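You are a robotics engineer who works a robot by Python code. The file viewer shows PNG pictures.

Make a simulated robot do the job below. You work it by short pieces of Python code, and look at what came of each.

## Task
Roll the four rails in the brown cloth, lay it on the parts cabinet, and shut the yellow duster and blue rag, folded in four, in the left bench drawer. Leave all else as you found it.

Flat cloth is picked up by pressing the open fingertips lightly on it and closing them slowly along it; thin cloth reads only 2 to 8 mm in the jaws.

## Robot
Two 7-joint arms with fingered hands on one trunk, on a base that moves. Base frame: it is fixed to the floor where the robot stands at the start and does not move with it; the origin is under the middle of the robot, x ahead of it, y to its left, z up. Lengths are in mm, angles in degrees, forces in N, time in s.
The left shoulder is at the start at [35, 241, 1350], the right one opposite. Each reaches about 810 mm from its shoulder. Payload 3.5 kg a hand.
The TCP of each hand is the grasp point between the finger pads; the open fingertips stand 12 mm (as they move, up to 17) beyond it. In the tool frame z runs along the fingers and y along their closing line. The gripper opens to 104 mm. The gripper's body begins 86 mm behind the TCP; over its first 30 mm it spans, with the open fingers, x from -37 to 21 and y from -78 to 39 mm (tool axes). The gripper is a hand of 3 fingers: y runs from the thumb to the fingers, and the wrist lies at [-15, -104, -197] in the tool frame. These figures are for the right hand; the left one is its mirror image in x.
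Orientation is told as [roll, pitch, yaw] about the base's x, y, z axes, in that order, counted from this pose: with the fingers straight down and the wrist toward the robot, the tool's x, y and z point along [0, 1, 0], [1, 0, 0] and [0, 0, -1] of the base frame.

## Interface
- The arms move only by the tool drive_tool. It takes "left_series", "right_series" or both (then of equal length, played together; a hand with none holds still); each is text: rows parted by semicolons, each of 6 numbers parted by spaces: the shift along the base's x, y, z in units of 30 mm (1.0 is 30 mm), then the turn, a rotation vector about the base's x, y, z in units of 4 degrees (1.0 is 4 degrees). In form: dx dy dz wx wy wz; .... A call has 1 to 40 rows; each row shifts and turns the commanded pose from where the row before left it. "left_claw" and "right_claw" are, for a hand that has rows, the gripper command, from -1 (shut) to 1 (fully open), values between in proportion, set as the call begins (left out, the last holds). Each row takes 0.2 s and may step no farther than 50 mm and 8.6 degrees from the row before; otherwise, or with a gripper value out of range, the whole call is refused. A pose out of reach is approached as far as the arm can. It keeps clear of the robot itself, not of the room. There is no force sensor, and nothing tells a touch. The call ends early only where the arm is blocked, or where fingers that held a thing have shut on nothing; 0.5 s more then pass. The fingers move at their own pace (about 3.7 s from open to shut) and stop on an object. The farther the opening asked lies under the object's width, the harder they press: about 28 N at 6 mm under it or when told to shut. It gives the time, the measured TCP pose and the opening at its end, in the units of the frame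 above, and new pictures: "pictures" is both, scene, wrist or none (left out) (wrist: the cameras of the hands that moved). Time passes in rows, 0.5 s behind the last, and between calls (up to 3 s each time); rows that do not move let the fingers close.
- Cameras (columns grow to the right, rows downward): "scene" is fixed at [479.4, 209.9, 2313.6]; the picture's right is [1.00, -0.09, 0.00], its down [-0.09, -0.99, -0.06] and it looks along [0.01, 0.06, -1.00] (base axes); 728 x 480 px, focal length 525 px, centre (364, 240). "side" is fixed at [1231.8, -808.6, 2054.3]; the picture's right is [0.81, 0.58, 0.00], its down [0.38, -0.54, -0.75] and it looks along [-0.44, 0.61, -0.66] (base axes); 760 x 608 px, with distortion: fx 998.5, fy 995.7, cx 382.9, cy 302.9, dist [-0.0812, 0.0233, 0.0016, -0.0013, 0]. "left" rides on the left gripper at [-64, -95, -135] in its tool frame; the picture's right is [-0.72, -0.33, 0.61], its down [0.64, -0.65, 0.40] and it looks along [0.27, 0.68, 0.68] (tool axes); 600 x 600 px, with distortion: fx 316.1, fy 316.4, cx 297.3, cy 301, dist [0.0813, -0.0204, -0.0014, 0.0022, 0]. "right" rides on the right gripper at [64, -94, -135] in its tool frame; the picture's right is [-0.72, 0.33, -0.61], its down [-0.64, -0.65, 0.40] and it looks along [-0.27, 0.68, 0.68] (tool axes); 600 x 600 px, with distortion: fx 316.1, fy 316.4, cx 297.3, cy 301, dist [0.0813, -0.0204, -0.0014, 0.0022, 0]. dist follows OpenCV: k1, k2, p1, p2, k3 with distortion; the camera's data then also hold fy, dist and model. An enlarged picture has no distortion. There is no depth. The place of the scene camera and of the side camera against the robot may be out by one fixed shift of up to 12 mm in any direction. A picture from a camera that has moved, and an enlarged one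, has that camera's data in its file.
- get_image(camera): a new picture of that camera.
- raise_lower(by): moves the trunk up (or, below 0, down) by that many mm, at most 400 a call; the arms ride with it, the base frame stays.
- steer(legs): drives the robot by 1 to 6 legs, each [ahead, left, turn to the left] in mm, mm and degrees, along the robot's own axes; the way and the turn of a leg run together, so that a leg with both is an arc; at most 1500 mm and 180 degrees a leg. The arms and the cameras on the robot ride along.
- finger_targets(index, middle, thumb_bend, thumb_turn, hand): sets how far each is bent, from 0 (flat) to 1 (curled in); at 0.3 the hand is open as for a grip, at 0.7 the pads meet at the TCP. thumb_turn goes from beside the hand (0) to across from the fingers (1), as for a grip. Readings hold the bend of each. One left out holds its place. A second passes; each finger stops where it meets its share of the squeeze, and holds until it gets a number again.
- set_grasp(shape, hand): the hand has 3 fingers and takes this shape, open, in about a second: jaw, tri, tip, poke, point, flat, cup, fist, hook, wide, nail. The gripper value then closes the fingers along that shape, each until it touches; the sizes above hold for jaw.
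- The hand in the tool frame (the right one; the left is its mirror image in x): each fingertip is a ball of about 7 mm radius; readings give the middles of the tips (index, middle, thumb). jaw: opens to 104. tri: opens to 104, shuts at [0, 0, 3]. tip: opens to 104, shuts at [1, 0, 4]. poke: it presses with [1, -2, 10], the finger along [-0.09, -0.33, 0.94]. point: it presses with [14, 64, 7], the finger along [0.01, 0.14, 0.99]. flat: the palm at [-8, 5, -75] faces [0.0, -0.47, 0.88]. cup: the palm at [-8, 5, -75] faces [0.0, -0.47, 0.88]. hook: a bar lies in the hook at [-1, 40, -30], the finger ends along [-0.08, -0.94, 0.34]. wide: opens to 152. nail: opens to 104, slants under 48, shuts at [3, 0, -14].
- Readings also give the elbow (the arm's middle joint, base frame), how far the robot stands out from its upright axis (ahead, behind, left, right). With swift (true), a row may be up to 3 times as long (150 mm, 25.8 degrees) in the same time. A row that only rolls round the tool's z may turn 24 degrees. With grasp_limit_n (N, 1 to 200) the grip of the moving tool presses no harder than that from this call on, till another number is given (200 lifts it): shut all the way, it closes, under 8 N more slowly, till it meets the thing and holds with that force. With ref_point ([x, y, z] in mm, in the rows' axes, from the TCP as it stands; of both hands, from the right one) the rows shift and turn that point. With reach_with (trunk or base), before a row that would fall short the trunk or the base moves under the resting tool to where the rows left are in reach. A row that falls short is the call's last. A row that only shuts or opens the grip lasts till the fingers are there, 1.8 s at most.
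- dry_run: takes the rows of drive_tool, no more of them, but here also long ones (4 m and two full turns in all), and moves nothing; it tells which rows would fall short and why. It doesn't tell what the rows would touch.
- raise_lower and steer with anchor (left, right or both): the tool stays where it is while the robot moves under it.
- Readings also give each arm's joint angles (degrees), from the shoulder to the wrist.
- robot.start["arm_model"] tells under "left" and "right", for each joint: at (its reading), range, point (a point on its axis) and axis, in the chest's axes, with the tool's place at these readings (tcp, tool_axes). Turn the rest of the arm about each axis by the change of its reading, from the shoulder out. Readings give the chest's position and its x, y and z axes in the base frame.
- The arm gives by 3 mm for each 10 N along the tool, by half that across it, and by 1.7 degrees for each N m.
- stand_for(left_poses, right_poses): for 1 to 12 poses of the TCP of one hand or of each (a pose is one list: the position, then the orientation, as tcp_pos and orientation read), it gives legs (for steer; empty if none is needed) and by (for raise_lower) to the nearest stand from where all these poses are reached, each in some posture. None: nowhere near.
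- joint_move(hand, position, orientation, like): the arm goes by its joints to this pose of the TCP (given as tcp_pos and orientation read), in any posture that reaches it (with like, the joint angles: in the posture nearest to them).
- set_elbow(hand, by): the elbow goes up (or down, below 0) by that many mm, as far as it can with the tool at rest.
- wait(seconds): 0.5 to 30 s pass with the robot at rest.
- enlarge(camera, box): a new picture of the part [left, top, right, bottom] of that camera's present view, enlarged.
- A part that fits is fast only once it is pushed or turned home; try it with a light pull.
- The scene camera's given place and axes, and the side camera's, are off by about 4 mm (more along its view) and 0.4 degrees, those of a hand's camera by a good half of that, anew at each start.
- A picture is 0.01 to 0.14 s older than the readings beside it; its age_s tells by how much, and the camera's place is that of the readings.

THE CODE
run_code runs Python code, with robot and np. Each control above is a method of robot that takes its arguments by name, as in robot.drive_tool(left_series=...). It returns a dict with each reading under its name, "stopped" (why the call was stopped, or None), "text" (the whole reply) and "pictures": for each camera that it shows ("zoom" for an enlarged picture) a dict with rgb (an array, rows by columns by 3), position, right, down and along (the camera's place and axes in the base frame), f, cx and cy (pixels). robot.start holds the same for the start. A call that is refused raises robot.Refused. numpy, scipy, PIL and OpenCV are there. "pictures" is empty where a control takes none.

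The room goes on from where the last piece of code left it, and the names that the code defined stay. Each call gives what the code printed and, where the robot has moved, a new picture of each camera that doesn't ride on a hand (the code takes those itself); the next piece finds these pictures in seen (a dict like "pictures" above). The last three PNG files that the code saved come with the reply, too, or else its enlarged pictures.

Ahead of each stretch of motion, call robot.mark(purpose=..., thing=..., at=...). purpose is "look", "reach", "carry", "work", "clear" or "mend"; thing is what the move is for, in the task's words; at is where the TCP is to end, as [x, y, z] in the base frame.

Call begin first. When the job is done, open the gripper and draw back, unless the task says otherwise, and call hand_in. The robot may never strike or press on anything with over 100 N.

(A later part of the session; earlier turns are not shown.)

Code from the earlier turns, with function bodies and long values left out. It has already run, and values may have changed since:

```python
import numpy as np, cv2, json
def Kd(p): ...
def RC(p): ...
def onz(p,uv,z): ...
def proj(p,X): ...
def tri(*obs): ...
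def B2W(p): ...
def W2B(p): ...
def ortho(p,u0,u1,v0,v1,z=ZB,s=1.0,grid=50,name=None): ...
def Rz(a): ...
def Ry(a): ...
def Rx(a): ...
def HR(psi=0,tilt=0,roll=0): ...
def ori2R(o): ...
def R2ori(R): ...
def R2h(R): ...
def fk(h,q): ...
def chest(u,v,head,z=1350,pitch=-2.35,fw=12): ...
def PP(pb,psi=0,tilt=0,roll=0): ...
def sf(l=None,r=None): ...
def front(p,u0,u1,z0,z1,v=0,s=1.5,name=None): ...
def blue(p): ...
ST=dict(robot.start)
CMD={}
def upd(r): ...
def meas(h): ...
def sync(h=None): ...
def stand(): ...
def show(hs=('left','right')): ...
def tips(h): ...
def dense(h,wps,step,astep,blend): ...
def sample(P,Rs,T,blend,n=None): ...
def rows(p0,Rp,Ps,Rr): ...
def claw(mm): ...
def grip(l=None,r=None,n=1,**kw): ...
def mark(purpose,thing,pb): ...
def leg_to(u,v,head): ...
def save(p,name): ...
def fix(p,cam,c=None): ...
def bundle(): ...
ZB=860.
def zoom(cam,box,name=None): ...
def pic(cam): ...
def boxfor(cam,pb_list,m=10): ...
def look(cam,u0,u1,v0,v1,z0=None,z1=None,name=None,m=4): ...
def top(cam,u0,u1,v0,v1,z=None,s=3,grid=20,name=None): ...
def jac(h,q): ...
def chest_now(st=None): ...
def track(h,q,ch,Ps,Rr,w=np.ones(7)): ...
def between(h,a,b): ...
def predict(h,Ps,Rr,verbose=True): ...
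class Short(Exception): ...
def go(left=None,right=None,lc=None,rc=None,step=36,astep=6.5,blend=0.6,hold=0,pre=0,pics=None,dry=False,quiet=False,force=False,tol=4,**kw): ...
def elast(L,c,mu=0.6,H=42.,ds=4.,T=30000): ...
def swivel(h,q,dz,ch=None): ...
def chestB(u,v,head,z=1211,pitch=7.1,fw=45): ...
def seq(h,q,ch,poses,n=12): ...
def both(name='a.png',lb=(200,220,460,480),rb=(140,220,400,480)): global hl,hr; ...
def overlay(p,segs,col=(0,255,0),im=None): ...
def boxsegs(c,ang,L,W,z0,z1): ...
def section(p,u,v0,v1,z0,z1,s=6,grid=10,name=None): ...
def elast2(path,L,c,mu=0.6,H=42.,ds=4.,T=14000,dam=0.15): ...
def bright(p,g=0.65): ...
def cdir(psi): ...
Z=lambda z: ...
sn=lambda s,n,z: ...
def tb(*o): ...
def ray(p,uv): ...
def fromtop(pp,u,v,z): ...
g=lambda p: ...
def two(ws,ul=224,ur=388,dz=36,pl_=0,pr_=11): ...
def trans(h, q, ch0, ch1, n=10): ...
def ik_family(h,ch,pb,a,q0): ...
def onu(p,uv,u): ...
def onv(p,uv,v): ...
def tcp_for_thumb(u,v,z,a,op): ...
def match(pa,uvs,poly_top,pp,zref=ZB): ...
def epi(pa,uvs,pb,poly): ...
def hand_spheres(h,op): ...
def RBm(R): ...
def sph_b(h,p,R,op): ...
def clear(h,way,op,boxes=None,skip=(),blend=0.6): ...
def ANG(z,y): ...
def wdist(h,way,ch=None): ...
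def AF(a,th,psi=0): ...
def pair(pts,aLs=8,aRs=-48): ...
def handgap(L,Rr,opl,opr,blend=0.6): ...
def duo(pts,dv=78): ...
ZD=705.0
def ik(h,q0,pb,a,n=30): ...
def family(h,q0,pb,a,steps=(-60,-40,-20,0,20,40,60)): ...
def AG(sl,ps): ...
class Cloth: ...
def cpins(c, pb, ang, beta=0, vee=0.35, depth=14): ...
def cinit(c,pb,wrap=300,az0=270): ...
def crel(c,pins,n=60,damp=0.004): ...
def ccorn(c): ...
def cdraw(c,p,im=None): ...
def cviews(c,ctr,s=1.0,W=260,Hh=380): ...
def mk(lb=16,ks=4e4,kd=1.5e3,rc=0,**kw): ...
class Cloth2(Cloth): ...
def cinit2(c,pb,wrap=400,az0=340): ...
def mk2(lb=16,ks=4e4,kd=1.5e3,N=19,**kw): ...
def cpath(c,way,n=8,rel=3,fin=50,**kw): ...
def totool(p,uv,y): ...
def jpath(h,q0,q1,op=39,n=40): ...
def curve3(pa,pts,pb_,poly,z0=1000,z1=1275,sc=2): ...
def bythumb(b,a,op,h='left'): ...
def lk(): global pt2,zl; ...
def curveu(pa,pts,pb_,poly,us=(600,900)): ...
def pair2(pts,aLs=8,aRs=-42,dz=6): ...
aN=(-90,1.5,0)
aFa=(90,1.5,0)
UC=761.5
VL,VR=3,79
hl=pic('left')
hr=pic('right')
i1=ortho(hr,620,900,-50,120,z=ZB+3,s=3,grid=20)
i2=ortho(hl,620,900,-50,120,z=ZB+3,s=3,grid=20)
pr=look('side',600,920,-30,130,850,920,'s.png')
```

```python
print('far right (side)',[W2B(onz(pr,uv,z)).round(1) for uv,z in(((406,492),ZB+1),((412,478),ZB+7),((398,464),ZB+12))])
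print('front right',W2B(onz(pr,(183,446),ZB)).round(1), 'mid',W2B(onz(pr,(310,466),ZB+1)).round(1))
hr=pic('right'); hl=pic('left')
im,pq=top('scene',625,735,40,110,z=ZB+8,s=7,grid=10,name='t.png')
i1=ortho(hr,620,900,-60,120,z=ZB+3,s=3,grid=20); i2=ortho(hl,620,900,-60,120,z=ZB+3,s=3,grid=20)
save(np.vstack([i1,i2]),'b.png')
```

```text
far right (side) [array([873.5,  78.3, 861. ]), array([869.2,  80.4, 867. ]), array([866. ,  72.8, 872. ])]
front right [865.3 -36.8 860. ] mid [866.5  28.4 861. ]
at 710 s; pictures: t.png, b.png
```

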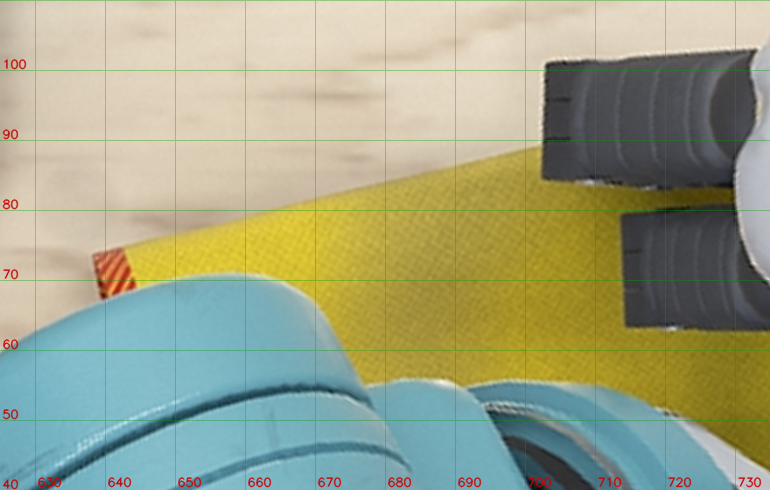

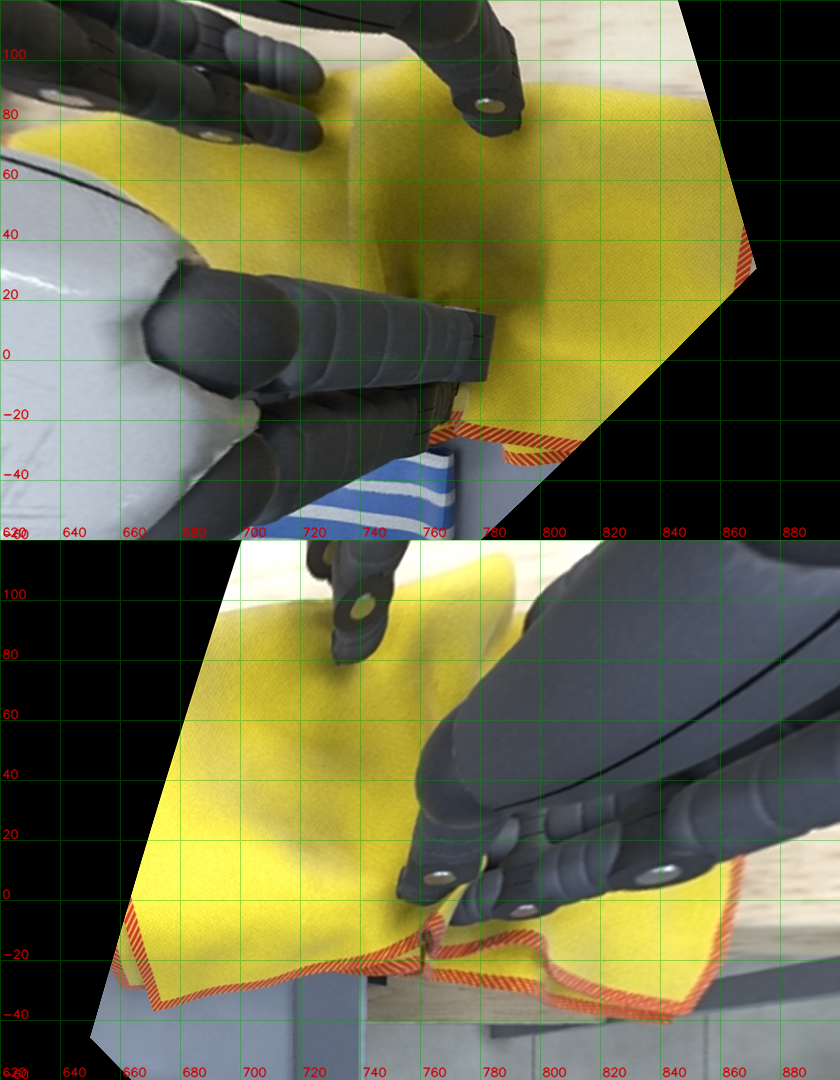

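```python
w=[([752.3,76.5,ZB+20],aFa,5),([752.3,76.5,ZB+12.6],aFa,4)]
handgap([(CMD['left'][0],None)],w,0,44)
go(right=w,quiet=True); print(tips('right')-[0,0,ZB])
mark('work','yellow duster: second fold',[753,76.5,ZB+12.6])
grip(r=22); print(tips('right')-[0,0,ZB])
grip(r=0); print(tips('right')-[0,0,ZB])
hr=pic('right'); hl=pic('left')
pr=look('side',600,920,-30,130,850,920,'s.png')
im,pp=top('scene',580,940,-60,140,z=ZB+4,s=2.5,name='t.png')
i1=ortho(hr,620,900,-60,120,z=ZB+3,s=3,grid=20); i2=ortho(hl,620,900,-60,120,z=ZB+3,s=3,grid=20)
save(np.vstack([i1,i2]),'b.png')
```

```text
hand gap (16.1, 'palm2', 'palm1', 30)
[[723.7  69.6   9.6]
 [723.9  86.7   9.9]
 [783.3  75.9  10.1]]
right tcp [753.7  75.6 871.6] ang [89.7  1.5  0. ] open 16.0 elbow [1030.8 -134.2 1074. ] q [ 80.3  28.3 -75.   72.6 -77.4  65.2 125.9] err [ 1.4 -0.9 -1. ]
stand [ 672.7 -479.1    0.4] chest [ 673.4 -421.6 1162.1] t 712.9 stopped None
[[742.7  70.5   9.4]
 [742.2  86.9   9.5]
 [756.5  73.9  14.1]]
right tcp [753.7  75.6 871.9] ang [89.7  1.5  0. ] open 9.3 elbow [1030.8 -134.2 1074. ] q [ 80.3  28.3 -75.   72.6 -77.4  65.2 125.9] err [ 1.4 -0.9 -0.7]
stand [ 672.7 -479.1    0.4] chest [ 673.4 -421.7 1162.2] t 713.8 stopped None
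[[745.   70.8   8.9]
 [746.6  87.8  10.4]
 [759.5  74.2  10.9]]
at 714 s; pictures: scene, side, s.png, t.png, b.png
```

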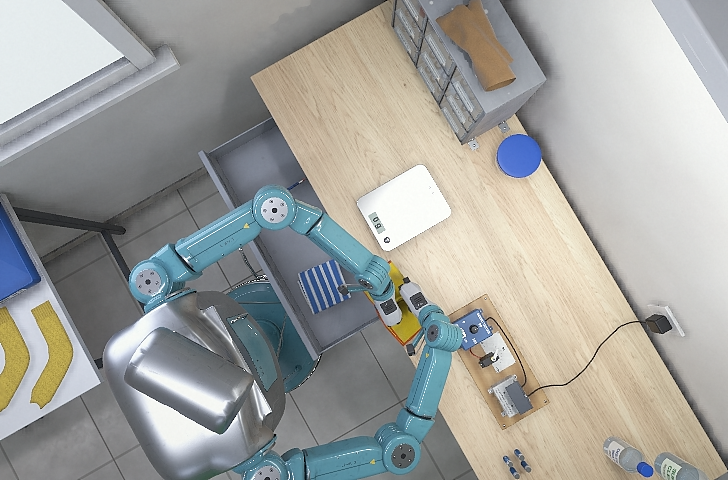

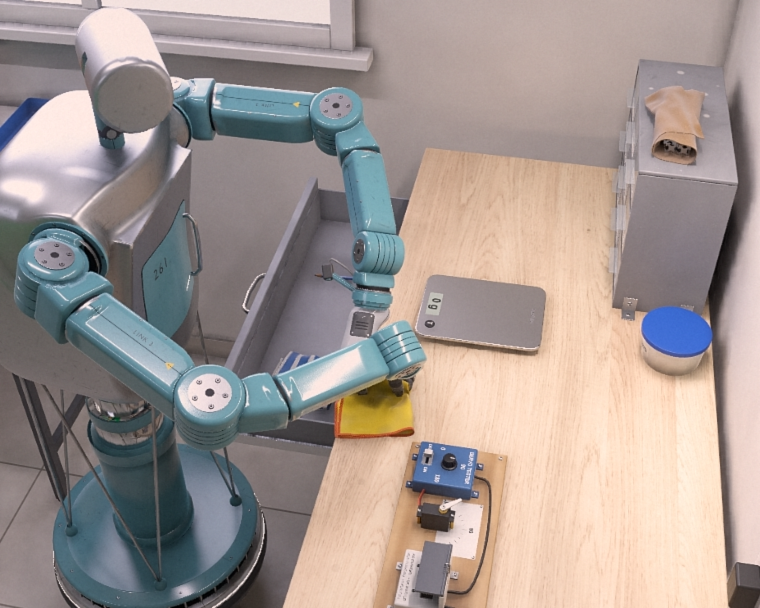

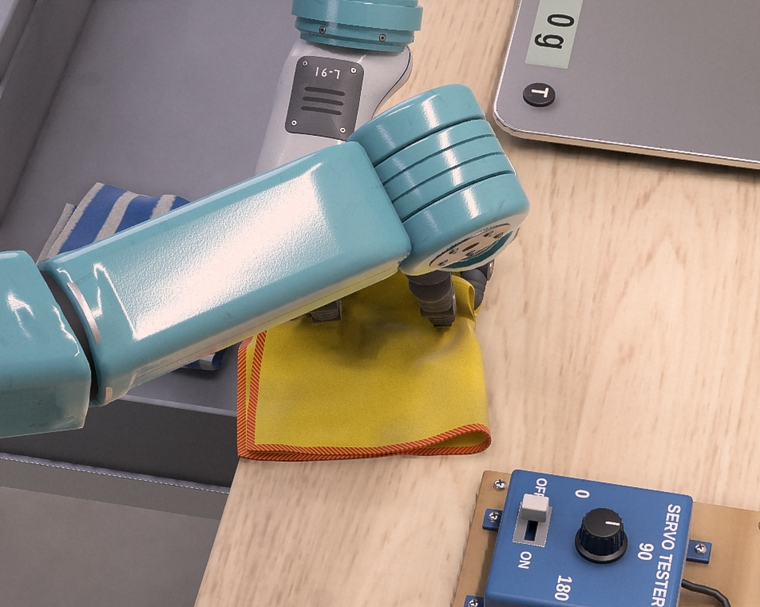

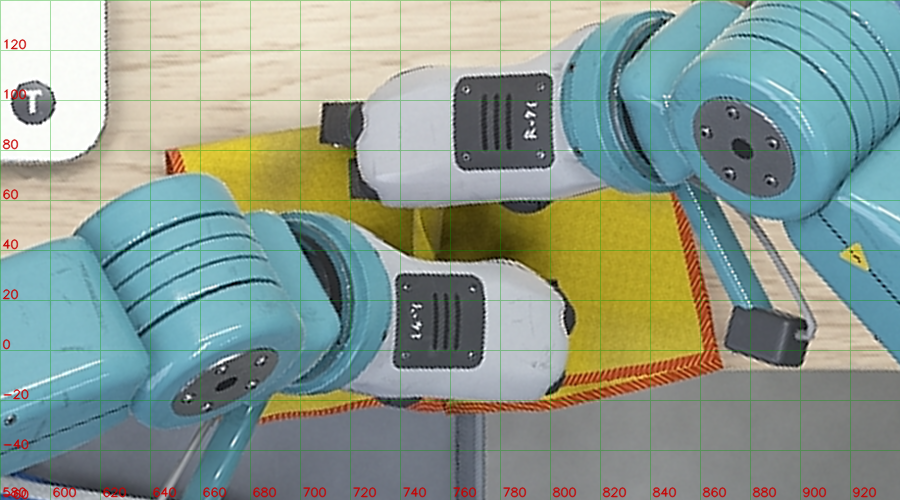

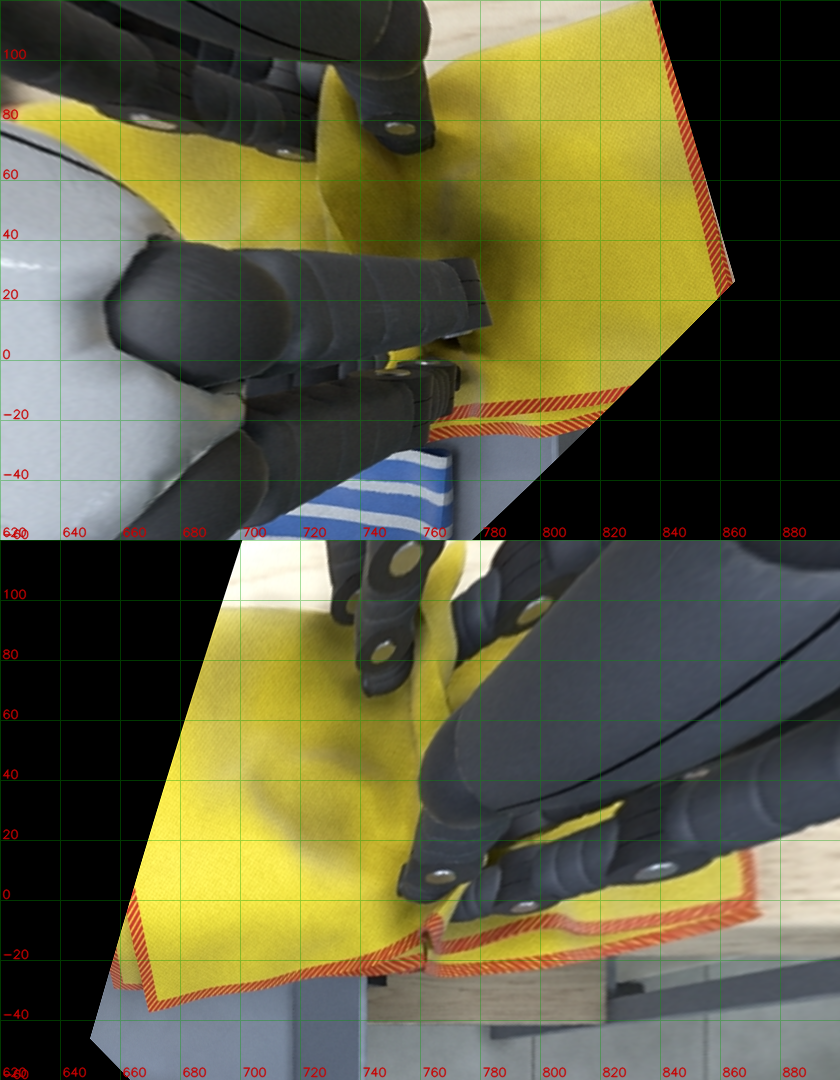

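```python
mark('carry','yellow duster',[487,-166,ZD+27])
L,Rr=duo([(759,2,ZB+60,0,12),(755,-5,ZB+135,0,18)],dv=76)
Rr[0]=([755,77.5,ZB+60],Rr[0][1],12)
handgap(L,Rr,0,0)
go(left=L,right=Rr)
hl=pic('left'); hr=pic('right'); save(np.hstack([g(hl),g(hr)]),'a.png')
pr=look('side',700,810,-50,120,860,1010,'s.png')
```

```text
hand gap (16.8, 'palm2', 'palm1', 0)
left tcp [755.9  -4.8 995.4] ang [-90.    1.7  -0.2] open 0.0 elbow [ 396.6 -110.6 1229. ] q [ 114.4   11.7 -104.4   85.   123.8  -44.9  -29. ] err [0.9 0.2 0.4]
right tcp [755.9  70.7 994.8] ang [89.6  1.5  0. ] open 2.6 elbow [1039.9 -126.2 1132. ] q [ 92.   30.2 -71.3  77.5 -73.1  74.9 135.3] err [ 0.9 -0.3 -0.2]
stand [ 672.7 -479.1    0.4] chest [ 673.4 -421.3 1161.8] t 716.4 stopped None
at 717 s; pictures: scene, side, a.png, s.png
```

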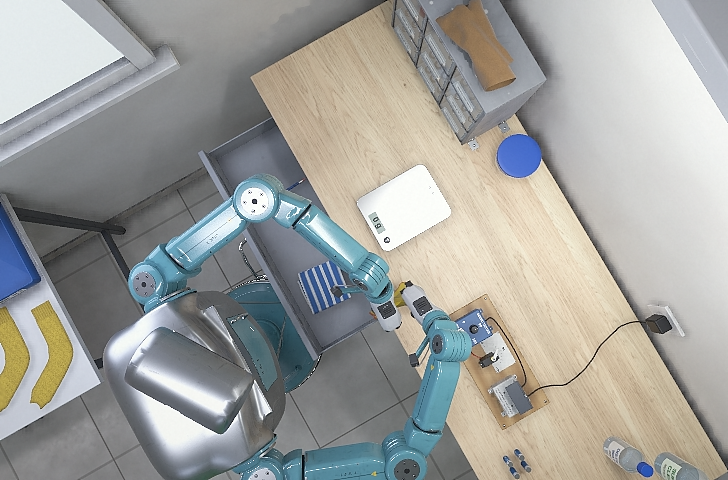

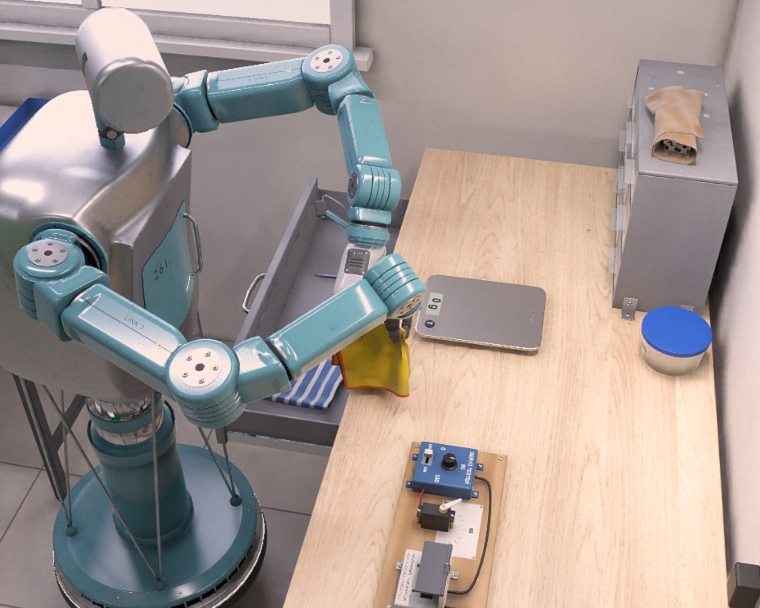

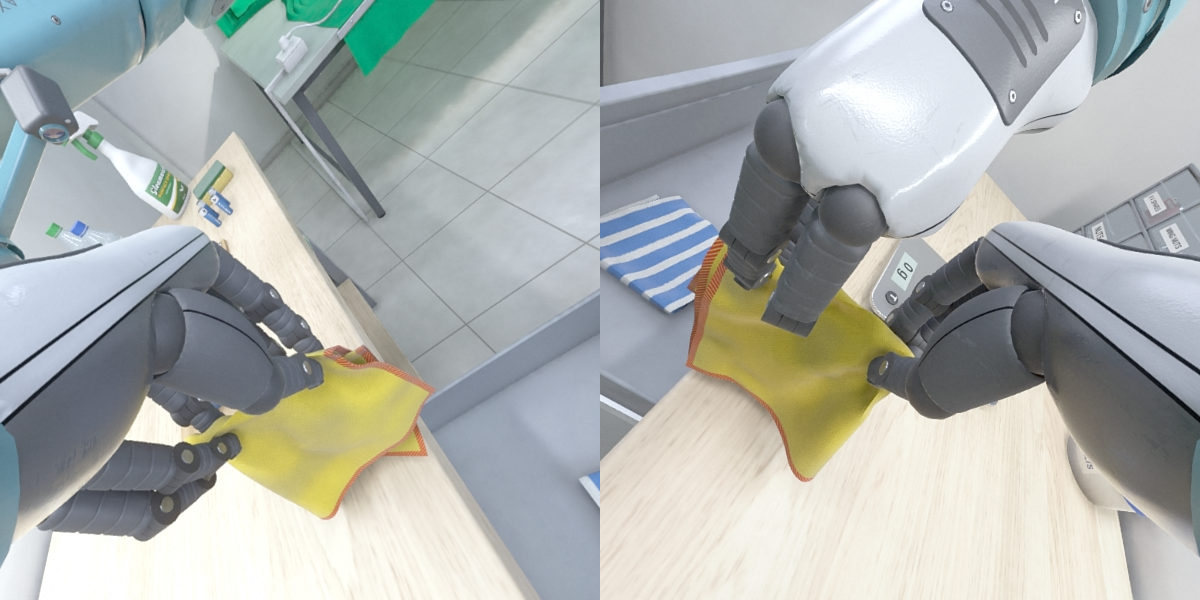

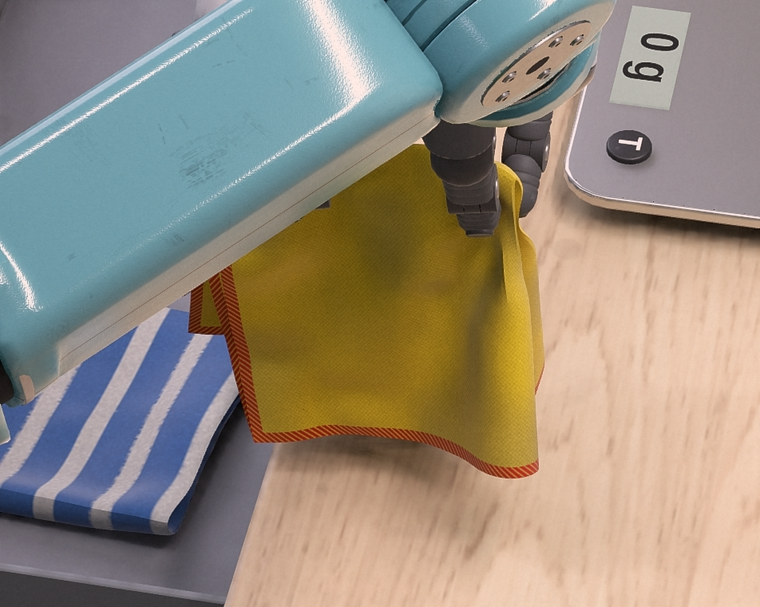

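```python
def t2(a,b): x=tri(a,b); return W2B(np.array(x[0])).round(1),x[1]
print('R front',t2((pr,(255,442)),(hr,(87,366))))
print('R far',t2((pr,(528,477)),(hr,(206,480))))
print('L front outer',t2((pr,(190,332)),(hl,(435,390))))
print('L front inner?',t2((pr,(190,332)),(hl,(428,456))))
print('R front seen by left?',t2((pr,(255,442)),(hl,(428,456))))
print('L far',t2((pr,(540,385)),(hl,(328,519))))
print(proj(hr,B2W([[740,-35,900],[740,-40,890]])))
zz=zoom('left',(300,330,460,530)); z3=zoom('right',(60,220,240,490)); save(np.hstack([g(zz),g(z3)]),'a.png')
L,Rr=duo([(735,-110,1000,0,24),(620,-160,950,0,26),(450,-166,880,0,26),(370,-166,ZD+140,0,20),(352,-166,ZD+126,0,12)],dv=76)
clear('left',L,0); clear('right',Rr,0); wdist('left',L); wdist('right',Rr)
go(left=L,right=Rr,dry=True)
```

```text
R front (array([772.8, -11.2, 872.6]), [0.1, 0.1])
R far (array([800.1,  93.4, 902.6]), [1.8, 1.8])
L front outer (array([744.6, -41. , 896.1]), [0.7, 0.7])
L front inner? (array([723.4, -27.4, 884.7]), [19.8, 19.8])
R front seen by left? (array([732.7,  -8.6, 836.5]), [12.7, 12.7])
L far (array([720.3,  87.7, 871.5]), [2.5, 2.5])
[[100.9 295.6]
 [ 90.9 297.1]]
left {'dfront': (52.5, 'index', [352.0, -166.0, 831.0])}
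right {'slab': (55.5, 'mk2', [352.0, -90.0, 831.0])}
wrist-shoulder 259 32 464
wrist-shoulder 377 21 573
25 rows: ['right hand would fall short: row 22, 23, 24, 25 (row 22: joint 2 at its end (1 is at the shoulder); short by 13.0 mm and 0.0 degrees; no clear posture reaches the last pose from here; it does with the base 71.0 mm ahead and 71.0 to the left; it does with the tool turned by [14.0, -5.0, 0.0] degrees about the base axes; with reach_with the robot looks for a place from which the rows are in reach)']
left pred elbow end [ 131.1 -377.6 1146.1] leftmost [ 131.1 -377.6 1146.1] lowest z 1146 q end [ 124.6   89.6 -143.   119.4  117.9  -51.3  -80.5] err 0.2
right pred elbow end [ 770.3 -147.9 1071. ] leftmost [ 770.1 -143.9 1083.9] lowest z 1030 q end [ 81.3 -22.5 -97.7  48.2 -98.   43.8 172. ] err 87.5
at 717 s; pictures: scene, side, a.png
```

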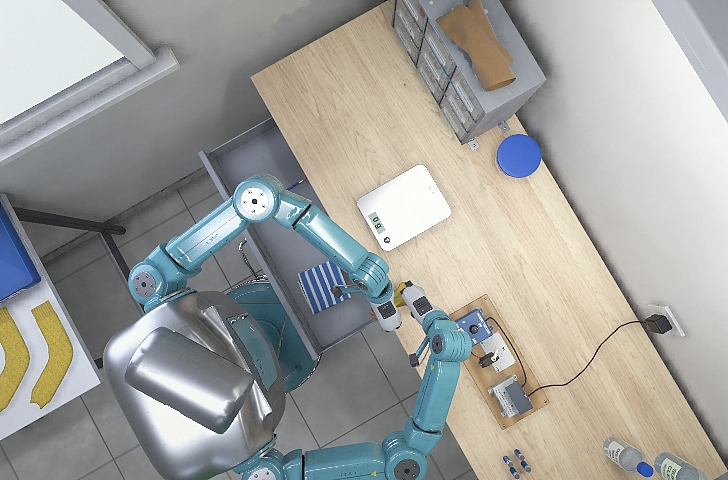

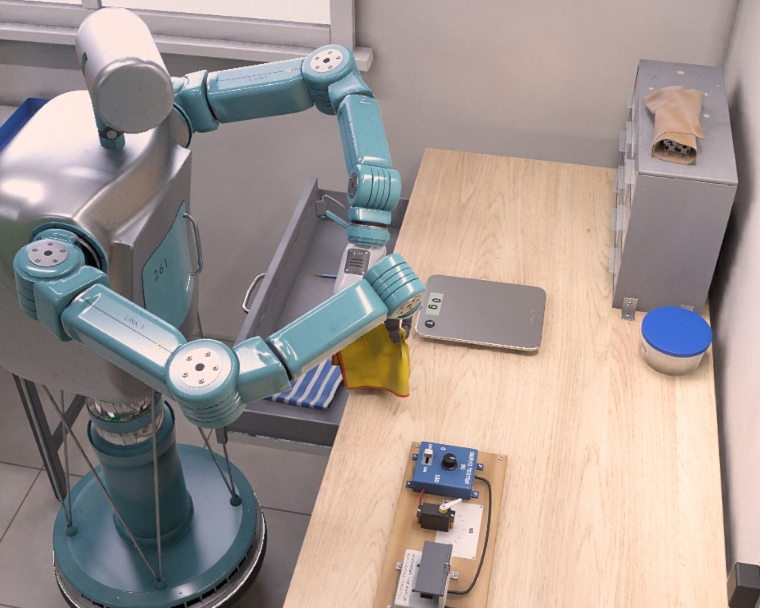

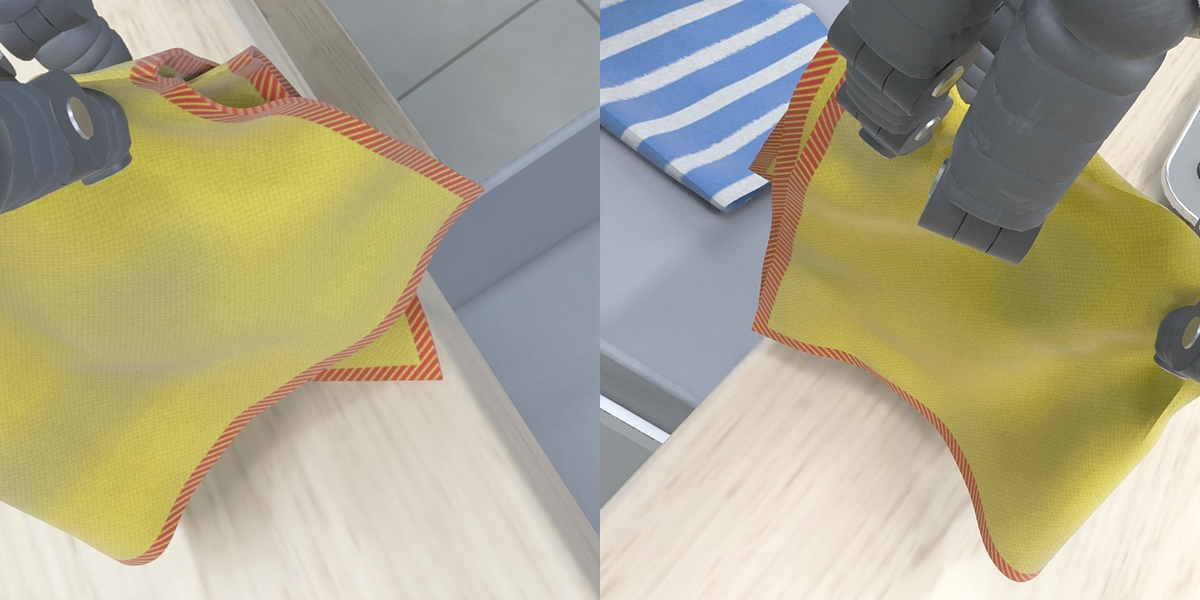

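```python
print({k:v for k,v in ST.items() if 'stand' in k or 'out' in k})
pb=zoom('side',(20,200,330,608)); save(pb,'a.png')
for t0_,u0 in((22,360),(28,360),(22,385),(30,375)):
    L,Rr=duo([(735,-110,1000,4,24),(620,-160,950,t0_*.6,26),(450,-166,880,t0_,26),(u0+15,-166,ZD+140,t0_,20),(u0,-166,ZD+122,t0_,12),(u0+45,-166,ZD+102,t0_,12),(u0+90,-166,ZD+68,t0_,12),(u0+135,-166,ZD+27,22,12)],dv=76)
    print('---',t0_,u0); wdist('left',L); wdist('right',Rr); go(left=L,right=Rr,dry=True)
```

```text
{'stands out': [620.0, 240.0, 340.0, 440.0], "left joints allow a turn about the tool's z of": [70.0, -150.0], "right joints allow a turn about the tool's z of": [20.0, -60.0], 'right hand out of reach, approached as far as the arm can': 'row 4 (row 4: joint 2 at its end (1 is at the shoulder); short by 5.0 mm and 0.0 degrees)'}
--- 22 360
wrist-shoulder 258 25 463
wrist-shoulder 364 14 532
39 rows: ['every row is in reach']
left pred elbow end [ 247.5 -165.5 1127.1] leftmost [ 146.  -308.3 1182.4] lowest z 1127 q end [  96.8   41.3 -134.1  123.2   57.5  -38.     3.5] err 0.2
right pred elbow end [ 916.4 -181.2  948.9] leftmost [ 801.6 -164.1 1004.9] lowest z 949 q end [ 55.3   6.2 -85.7  74.1 -90.2  24.6 130.9] err 0.3
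--- 28 360
wrist-shoulder 258 26 463
wrist-shoulder 362 15 530
39 rows: ['every row is in reach']
left pred elbow end [ 248.  -165.  1127.9] leftmost [ 157.1 -282.4 1193.9] lowest z 1128 q end [  97.    41.2 -134.4  123.2   57.4  -37.8    3.6] err 0.2
right pred elbow end [ 916.3 -182.5  947.5] leftmost [ 812.5 -171.3  987.4] lowest z 948 q end [ 54.9   6.2 -85.   74.  -90.7  25.  130.9] err 0.3
--- 22 385
wrist-shoulder 258 25 463
wrist-shoulder 364 15 515
38 rows: ['every row is in reach']
left pred elbow end [ 268.7 -150.9 1122.9] leftmost [ 158.3 -279.7 1193.5] lowest z 1123 q end [  95.9   36.5 -132.5  122.4   56.5  -39.2    8.3] err 0.2
right pred elbow end [ 940.8 -181.6  950.3] leftmost [ 830.  -155.4 1000.5] lowest z 950 q end [ 55.5  10.8 -86.   78.4 -89.   24.4 130.2] err 0.2
--- 30 375
wrist-shoulder 259 27 463
wrist-shoulder 361 15 520
38 rows: ['every row is in reach']
left pred elbow end [ 261.6 -155.1 1126.6] leftmost [ 171.9 -256.1 1204.8] lowest z 1127 q end [  96.8   38.  -133.9  122.8   56.7  -38.2    7. ] err 0.2
right pred elbow end [ 931.  -183.4  947.4] leftmost [ 832.5 -169.8  979.1] lowest z 943 q end [ 54.8   8.9 -84.9  76.7 -90.5  25.2 130.6] err 0.3
at 717 s; pictures: scene, side, a.png
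```

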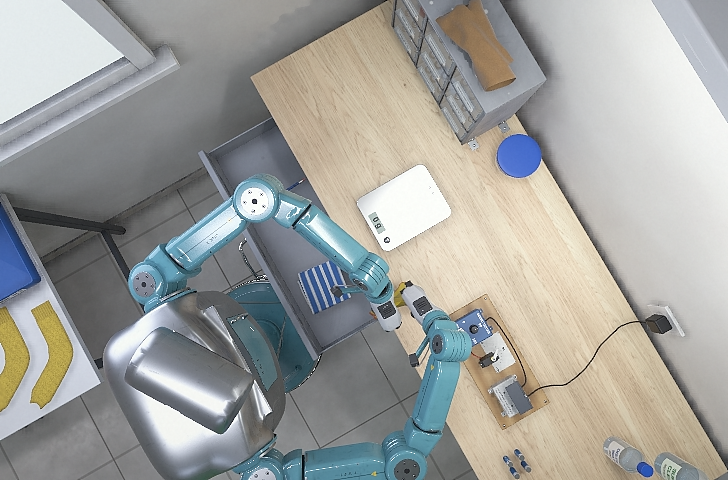

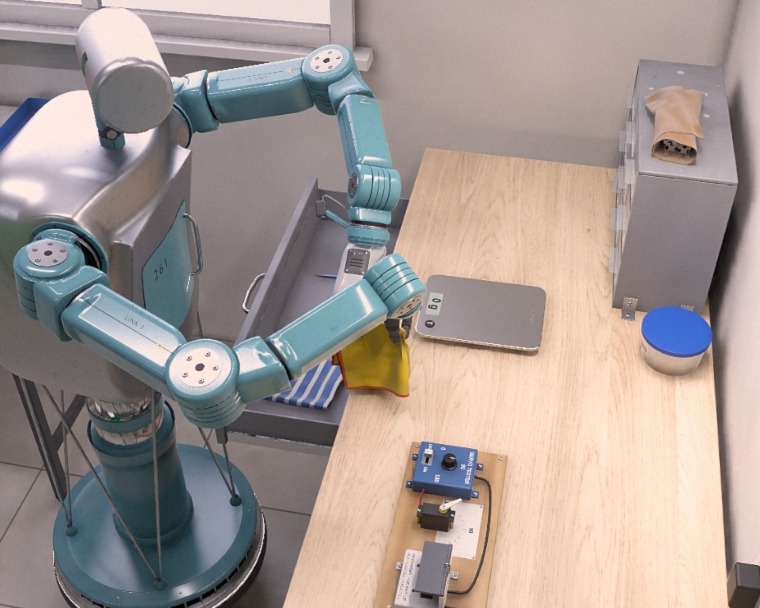

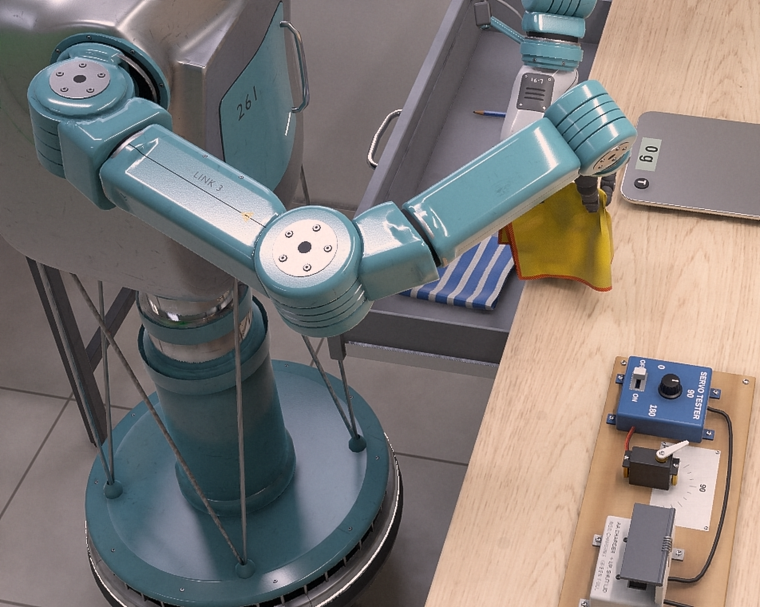

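```python
L,Rr=duo([(735,-85,998,3,24),(630,-135,930,12,28),(470,-160,868,21,28),(385,-166,ZD+148,22,22),(368,-166,ZD+140,22,12)],dv=76)
clear('left',L,0); clear('right',Rr,0); wdist('left',L); wdist('right',Rr); handgap(L,Rr,0,0)
if go(left=L,right=Rr,dry=True):
    go(left=L,right=Rr,hold=1)
    hl=pic('left'); hr=pic('right'); save(np.hstack([g(hl),g(hr)]),'a.png')
    pr=look('side',290,460,-220,-50,705,870,'s.png')
```

```text
left {'dfront': (56.4, 'index', [368.0, -166.0, 845.0])}
right {'slab': (55.3, 'middle', [515.0, -77.0, 886.0])}
wrist-shoulder 267 43 465
wrist-shoulder 387 23 524
hand gap (19.7, 'palm2', 'palm1', 59)
22 rows: ['every row is in reach']
left pred elbow end [ 145.2 -312.3 1187.2] leftmost [ 145.2 -312.3 1187.2] lowest z 1187 q end [ 131.    74.8 -146.9  133.1   88.7  -52.2  -39.3] err 0.2
right pred elbow end [ 808.5 -157.9 1009.8] leftmost [ 808.5 -157.9 1009.8] lowest z 1009 q end [  67.5  -14.6  -84.3   63.6 -101.8   30.   154.5] err 0.3
left tcp [ 368.1 -166.3  845. ] ang [-90.  -20.4   0.1] open 0.0 elbow [ 139.4 -326.  1157. ] q [ 109.6   79.7 -122.5  133.2   86.5  -59.2  -39.8] err [ 0.1 -0.3  0. ]
right tcp [369.1 -90.6 844. ] ang [90.1 23.4  0. ] open 2.6 elbow [ 808.9 -159.3 1008. ] q [  66.9  -14.5  -83.7   63.7 -102.4   30.6  154.1] err [ 1.1 -0.6 -1. ]
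stand [ 672.7 -479.1    0.4] chest [ 673.4 -421.3 1161.8] t 722.2 stopped None
at 723 s; pictures: scene, side, a.png, s.png
```

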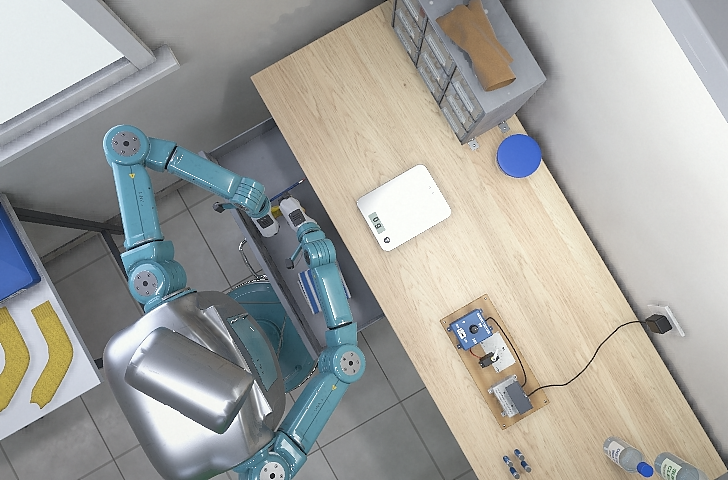

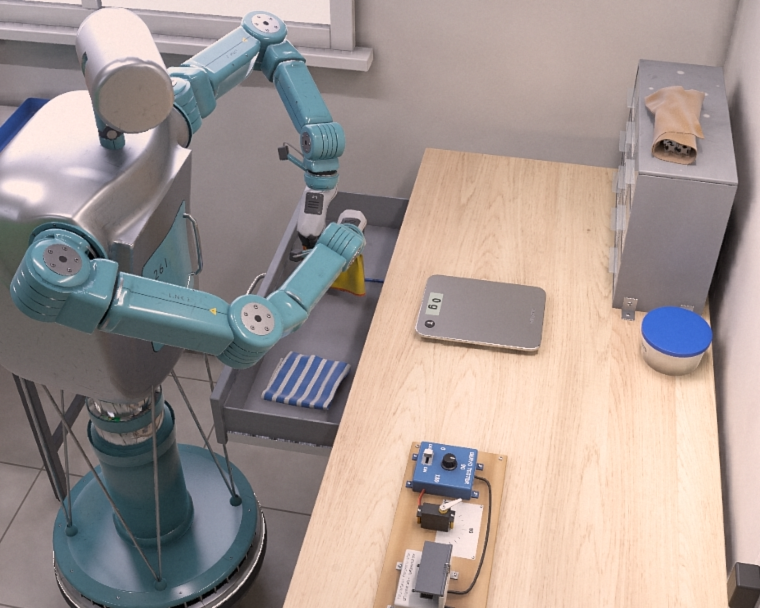

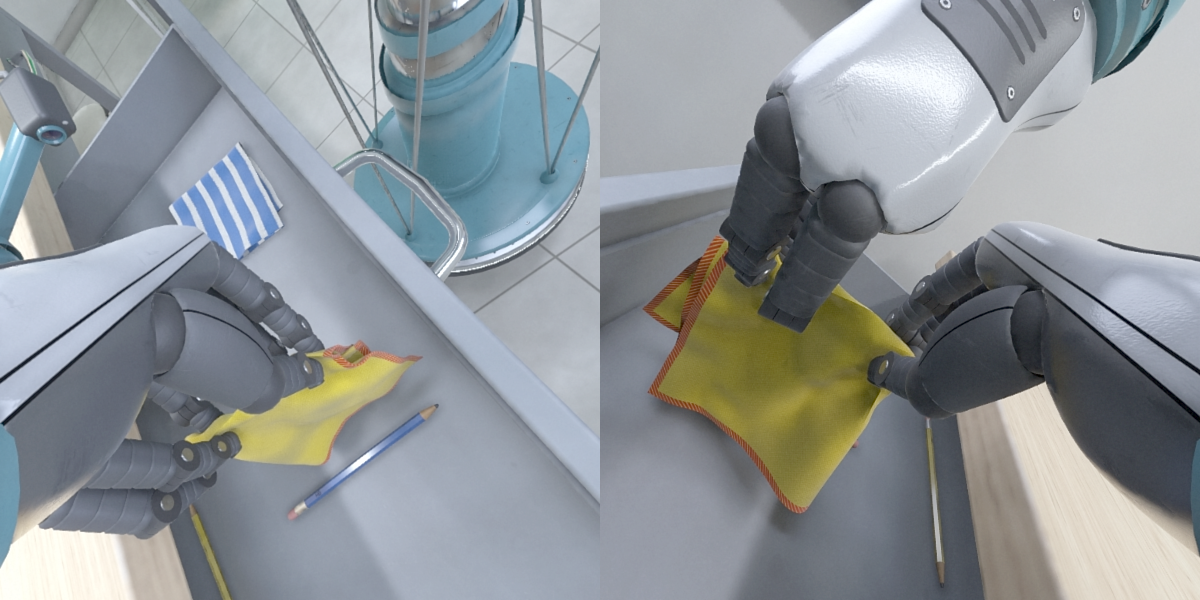

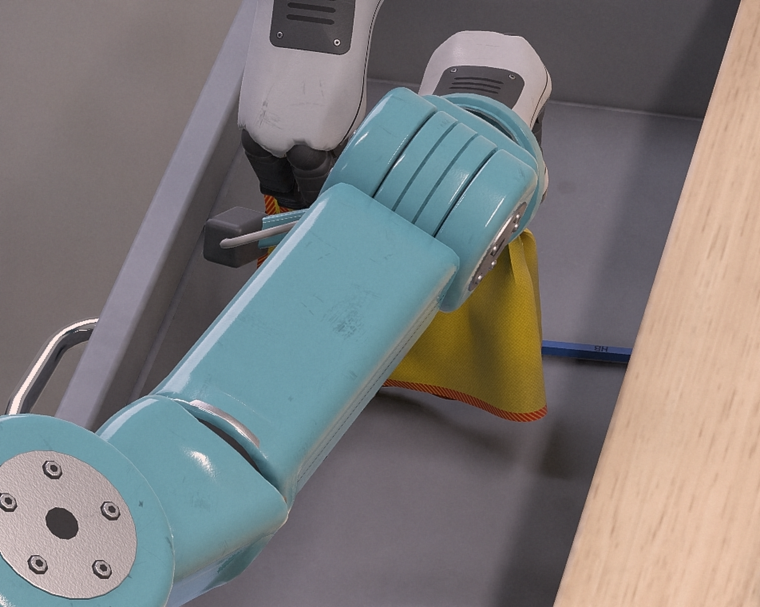

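```python
print('yellow pencil',[W2B(onz(hr,uv,ZD+4)).round() for uv in((342,587),(328,420))],[W2B(onz(hl,uv,ZD+4)).round() for uv in((194,512),(228,598))])
print('blue pencil',[W2B(onz(hl,uv,ZD+4)).round() for uv in((438,404),(290,516))])
print('R far',t2((pr,(535,420)),(hr,(197,513))))
print('L front outer',t2((hl,(422,357)),(hr,(43,309))))
print('L far',t2((hl,(322,464)),(hr,(255,446))))
print('R front on rays',[W2B(onz(hr,(49,392),z)).round() for z in(718,722,726,730)])
```

```text
yellow pencil [array([366.,  95., 709.]), array([198.,  86., 709.])] [array([356.,  95., 709.]), array([274.,  91., 709.])]
blue pencil [array([ 310., -190.,  709.]), array([301., -14., 709.])]
R far (array([395.4, -67.6, 744.8]), [2.1, 2.1])
L front outer (array([ 343.3, -210. ,  750.4]), [1.8, 1.8])
L far (array([322.7, -52.4, 723. ]), [22.4, 22.4])
R front on rays [array([ 363., -177.,  718.]), array([ 366., -177.,  722.]), array([ 369., -176.,  726.]), array([ 372., -176.,  730.])]
at 723 s; pictures: none, as the robot has not moved
```

```python
L,Rr=duo([(361,-164,ZD+127,35,10),(376,-164,ZD+113,38,9),(392,-164,ZD+101,38,9),(428,-164,ZD+95,34,10)],dv=76)
clear('left',L,0); clear('right',Rr,0); wdist('left',L); wdist('right',Rr); handgap(L,Rr,0,0)
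if go(left=L,right=Rr,dry=True,astep=5):
    go(left=L,right=Rr,astep=5)
    hl=pic('left'); hr=pic('right'); save(np.hstack([g(hl),g(hr)]),'a.png')
    pr=look('side',330,480,-220,-50,705,830,'s.png')
```

```text
left {'dfront': (49.2, 'ik2', [428.0, -164.0, 800.0])}
right {'slab': (23.1, 'wrist', [395.0, -88.0, 806.0])}
wrist-shoulder 279 13 289
wrist-shoulder 506 59 532
hand gap (19.7, 'palm2', 'palm1', 59)
13 rows: ['every row is in reach']
left pred elbow end [ 201.1 -208.3 1144.4] leftmost [ 141.3 -320.6 1157.8] lowest z 1144 q end [  99.9   54.2 -122.8  132.1   67.7  -61.9   -7.9] err 0.2
right pred elbow end [ 876.7 -194.2  939.3] leftmost [ 810.  -161.2 1003.6] lowest z 936 q end [ 51.3  -1.5 -75.1  71.  -84.5  25.8 120.2] err 0.2
left tcp [ 429.1 -163.9  800.1] ang [-90.  -32.3  -0. ] open 0.0 elbow [ 200.9 -209.  1142. ] q [  99.2   54.4 -121.9  132.1   67.8  -62.3   -8.1] err [1.1 0.1 0.1]
right tcp [428.9 -87.8 798.8] ang [89.8 35.6 -0.2] open 2.2 elbow [ 883.5 -166.6  967. ] q [ 60.1   0.  -88.4  71.2 -65.1  16.  113. ] err [ 0.9  0.2 -1.2]
stand [ 672.7 -479.1    0.4] chest [ 673.5 -421.2 1161.7] t 726.1 stopped None
at 726 s; pictures: scene, side, a.png, s.png
```

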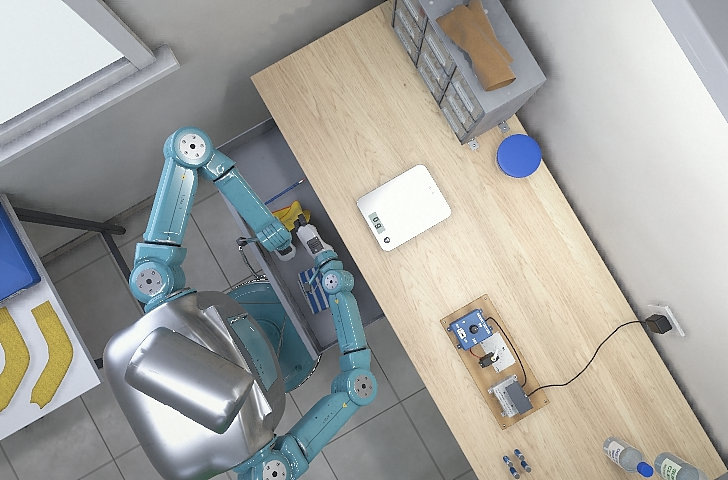

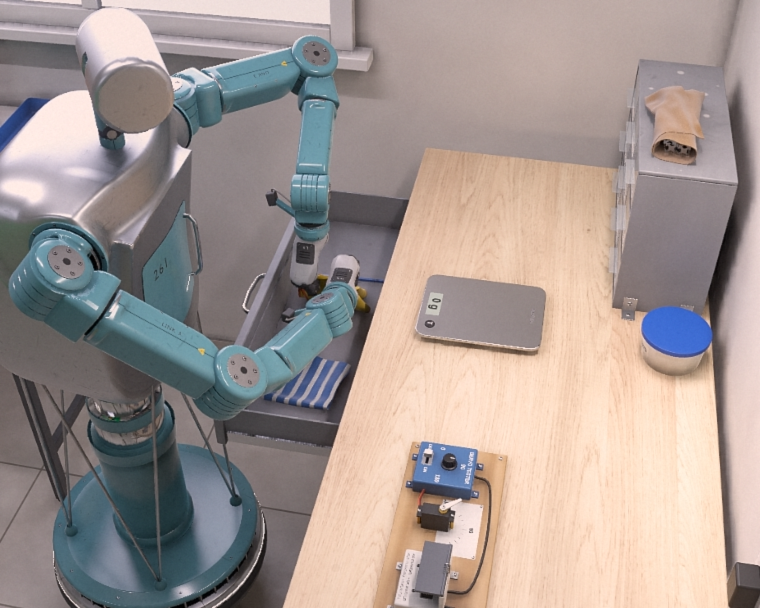

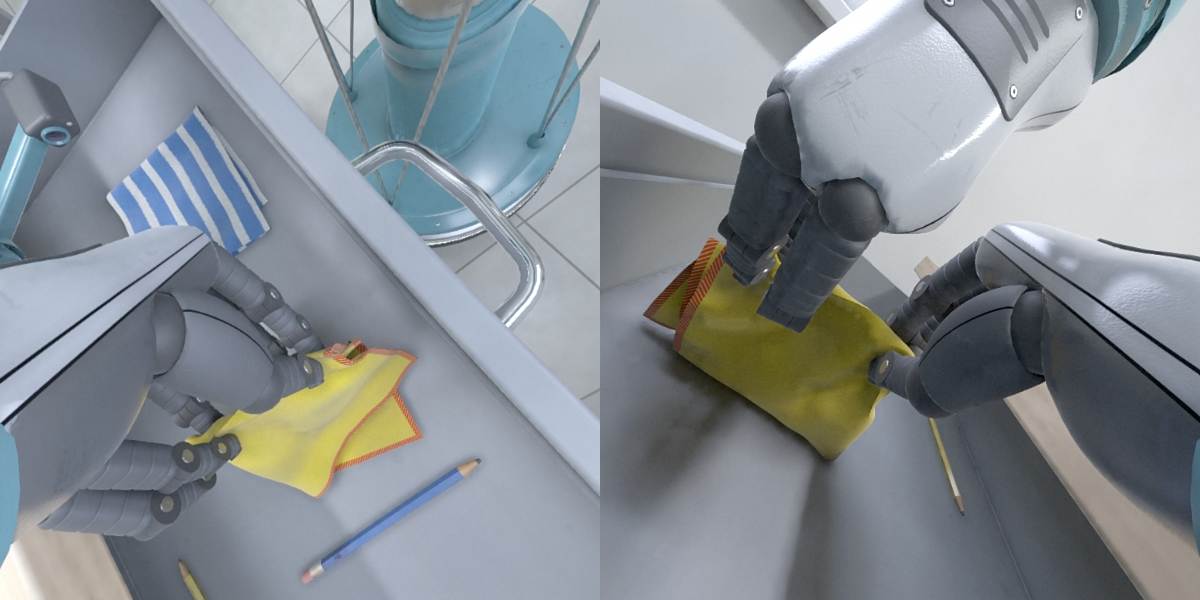

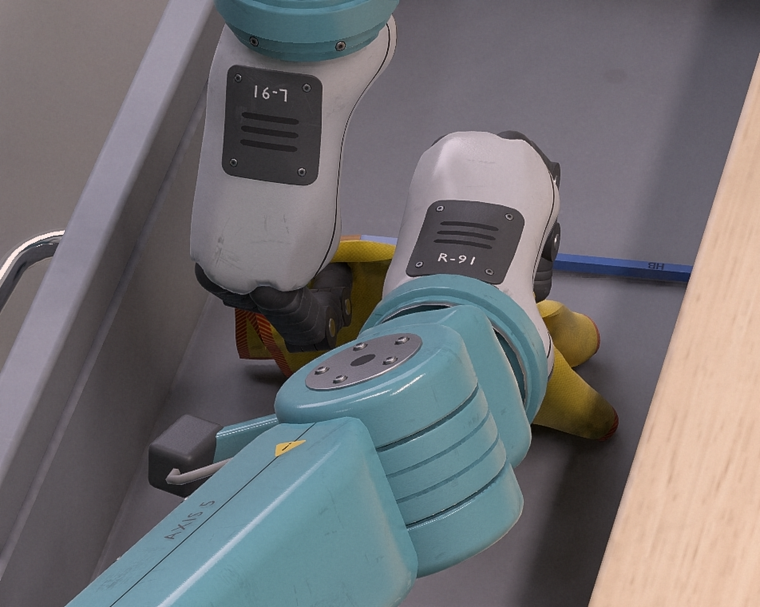

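```python
print('R front',W2B(onz(hl,(423,438),ZD+1)).round(),'R hem end',W2B(onz(hl,(336,470),ZD+1)).round())
print('R far',t2((pr,(617,425)),(hr,(238,456))), W2B(onz(pr,(617,428),ZD+3)).round())
print('L far',t2((pr,(598,342)),(hl,(320,497))))
print('L front',t2((hl,(416,358)),(hr,(42,314))))
a=zoom('left',(210,310,440,520)); b=zoom('right',(30,220,310,480)); save(np.hstack([g(a)[:548],g(b)[:548]]),'a.png')
im,pp=top('scene',280,480,-240,-20,z=712,s=4,name='t.png')
```

```text
R front [ 338. -167.  706.] R hem end [352. -92. 706.]
R far (array([394.7, -51.7, 710. ]), [0.8, 0.8]) [393. -52. 708.]
L far (array([344.3, -68.9, 709. ]), [1.5, 1.5])
L front (array([ 387.5, -204.1,  712.6]), [1.8, 1.8])
at 726 s; pictures: a.png, t.png
```

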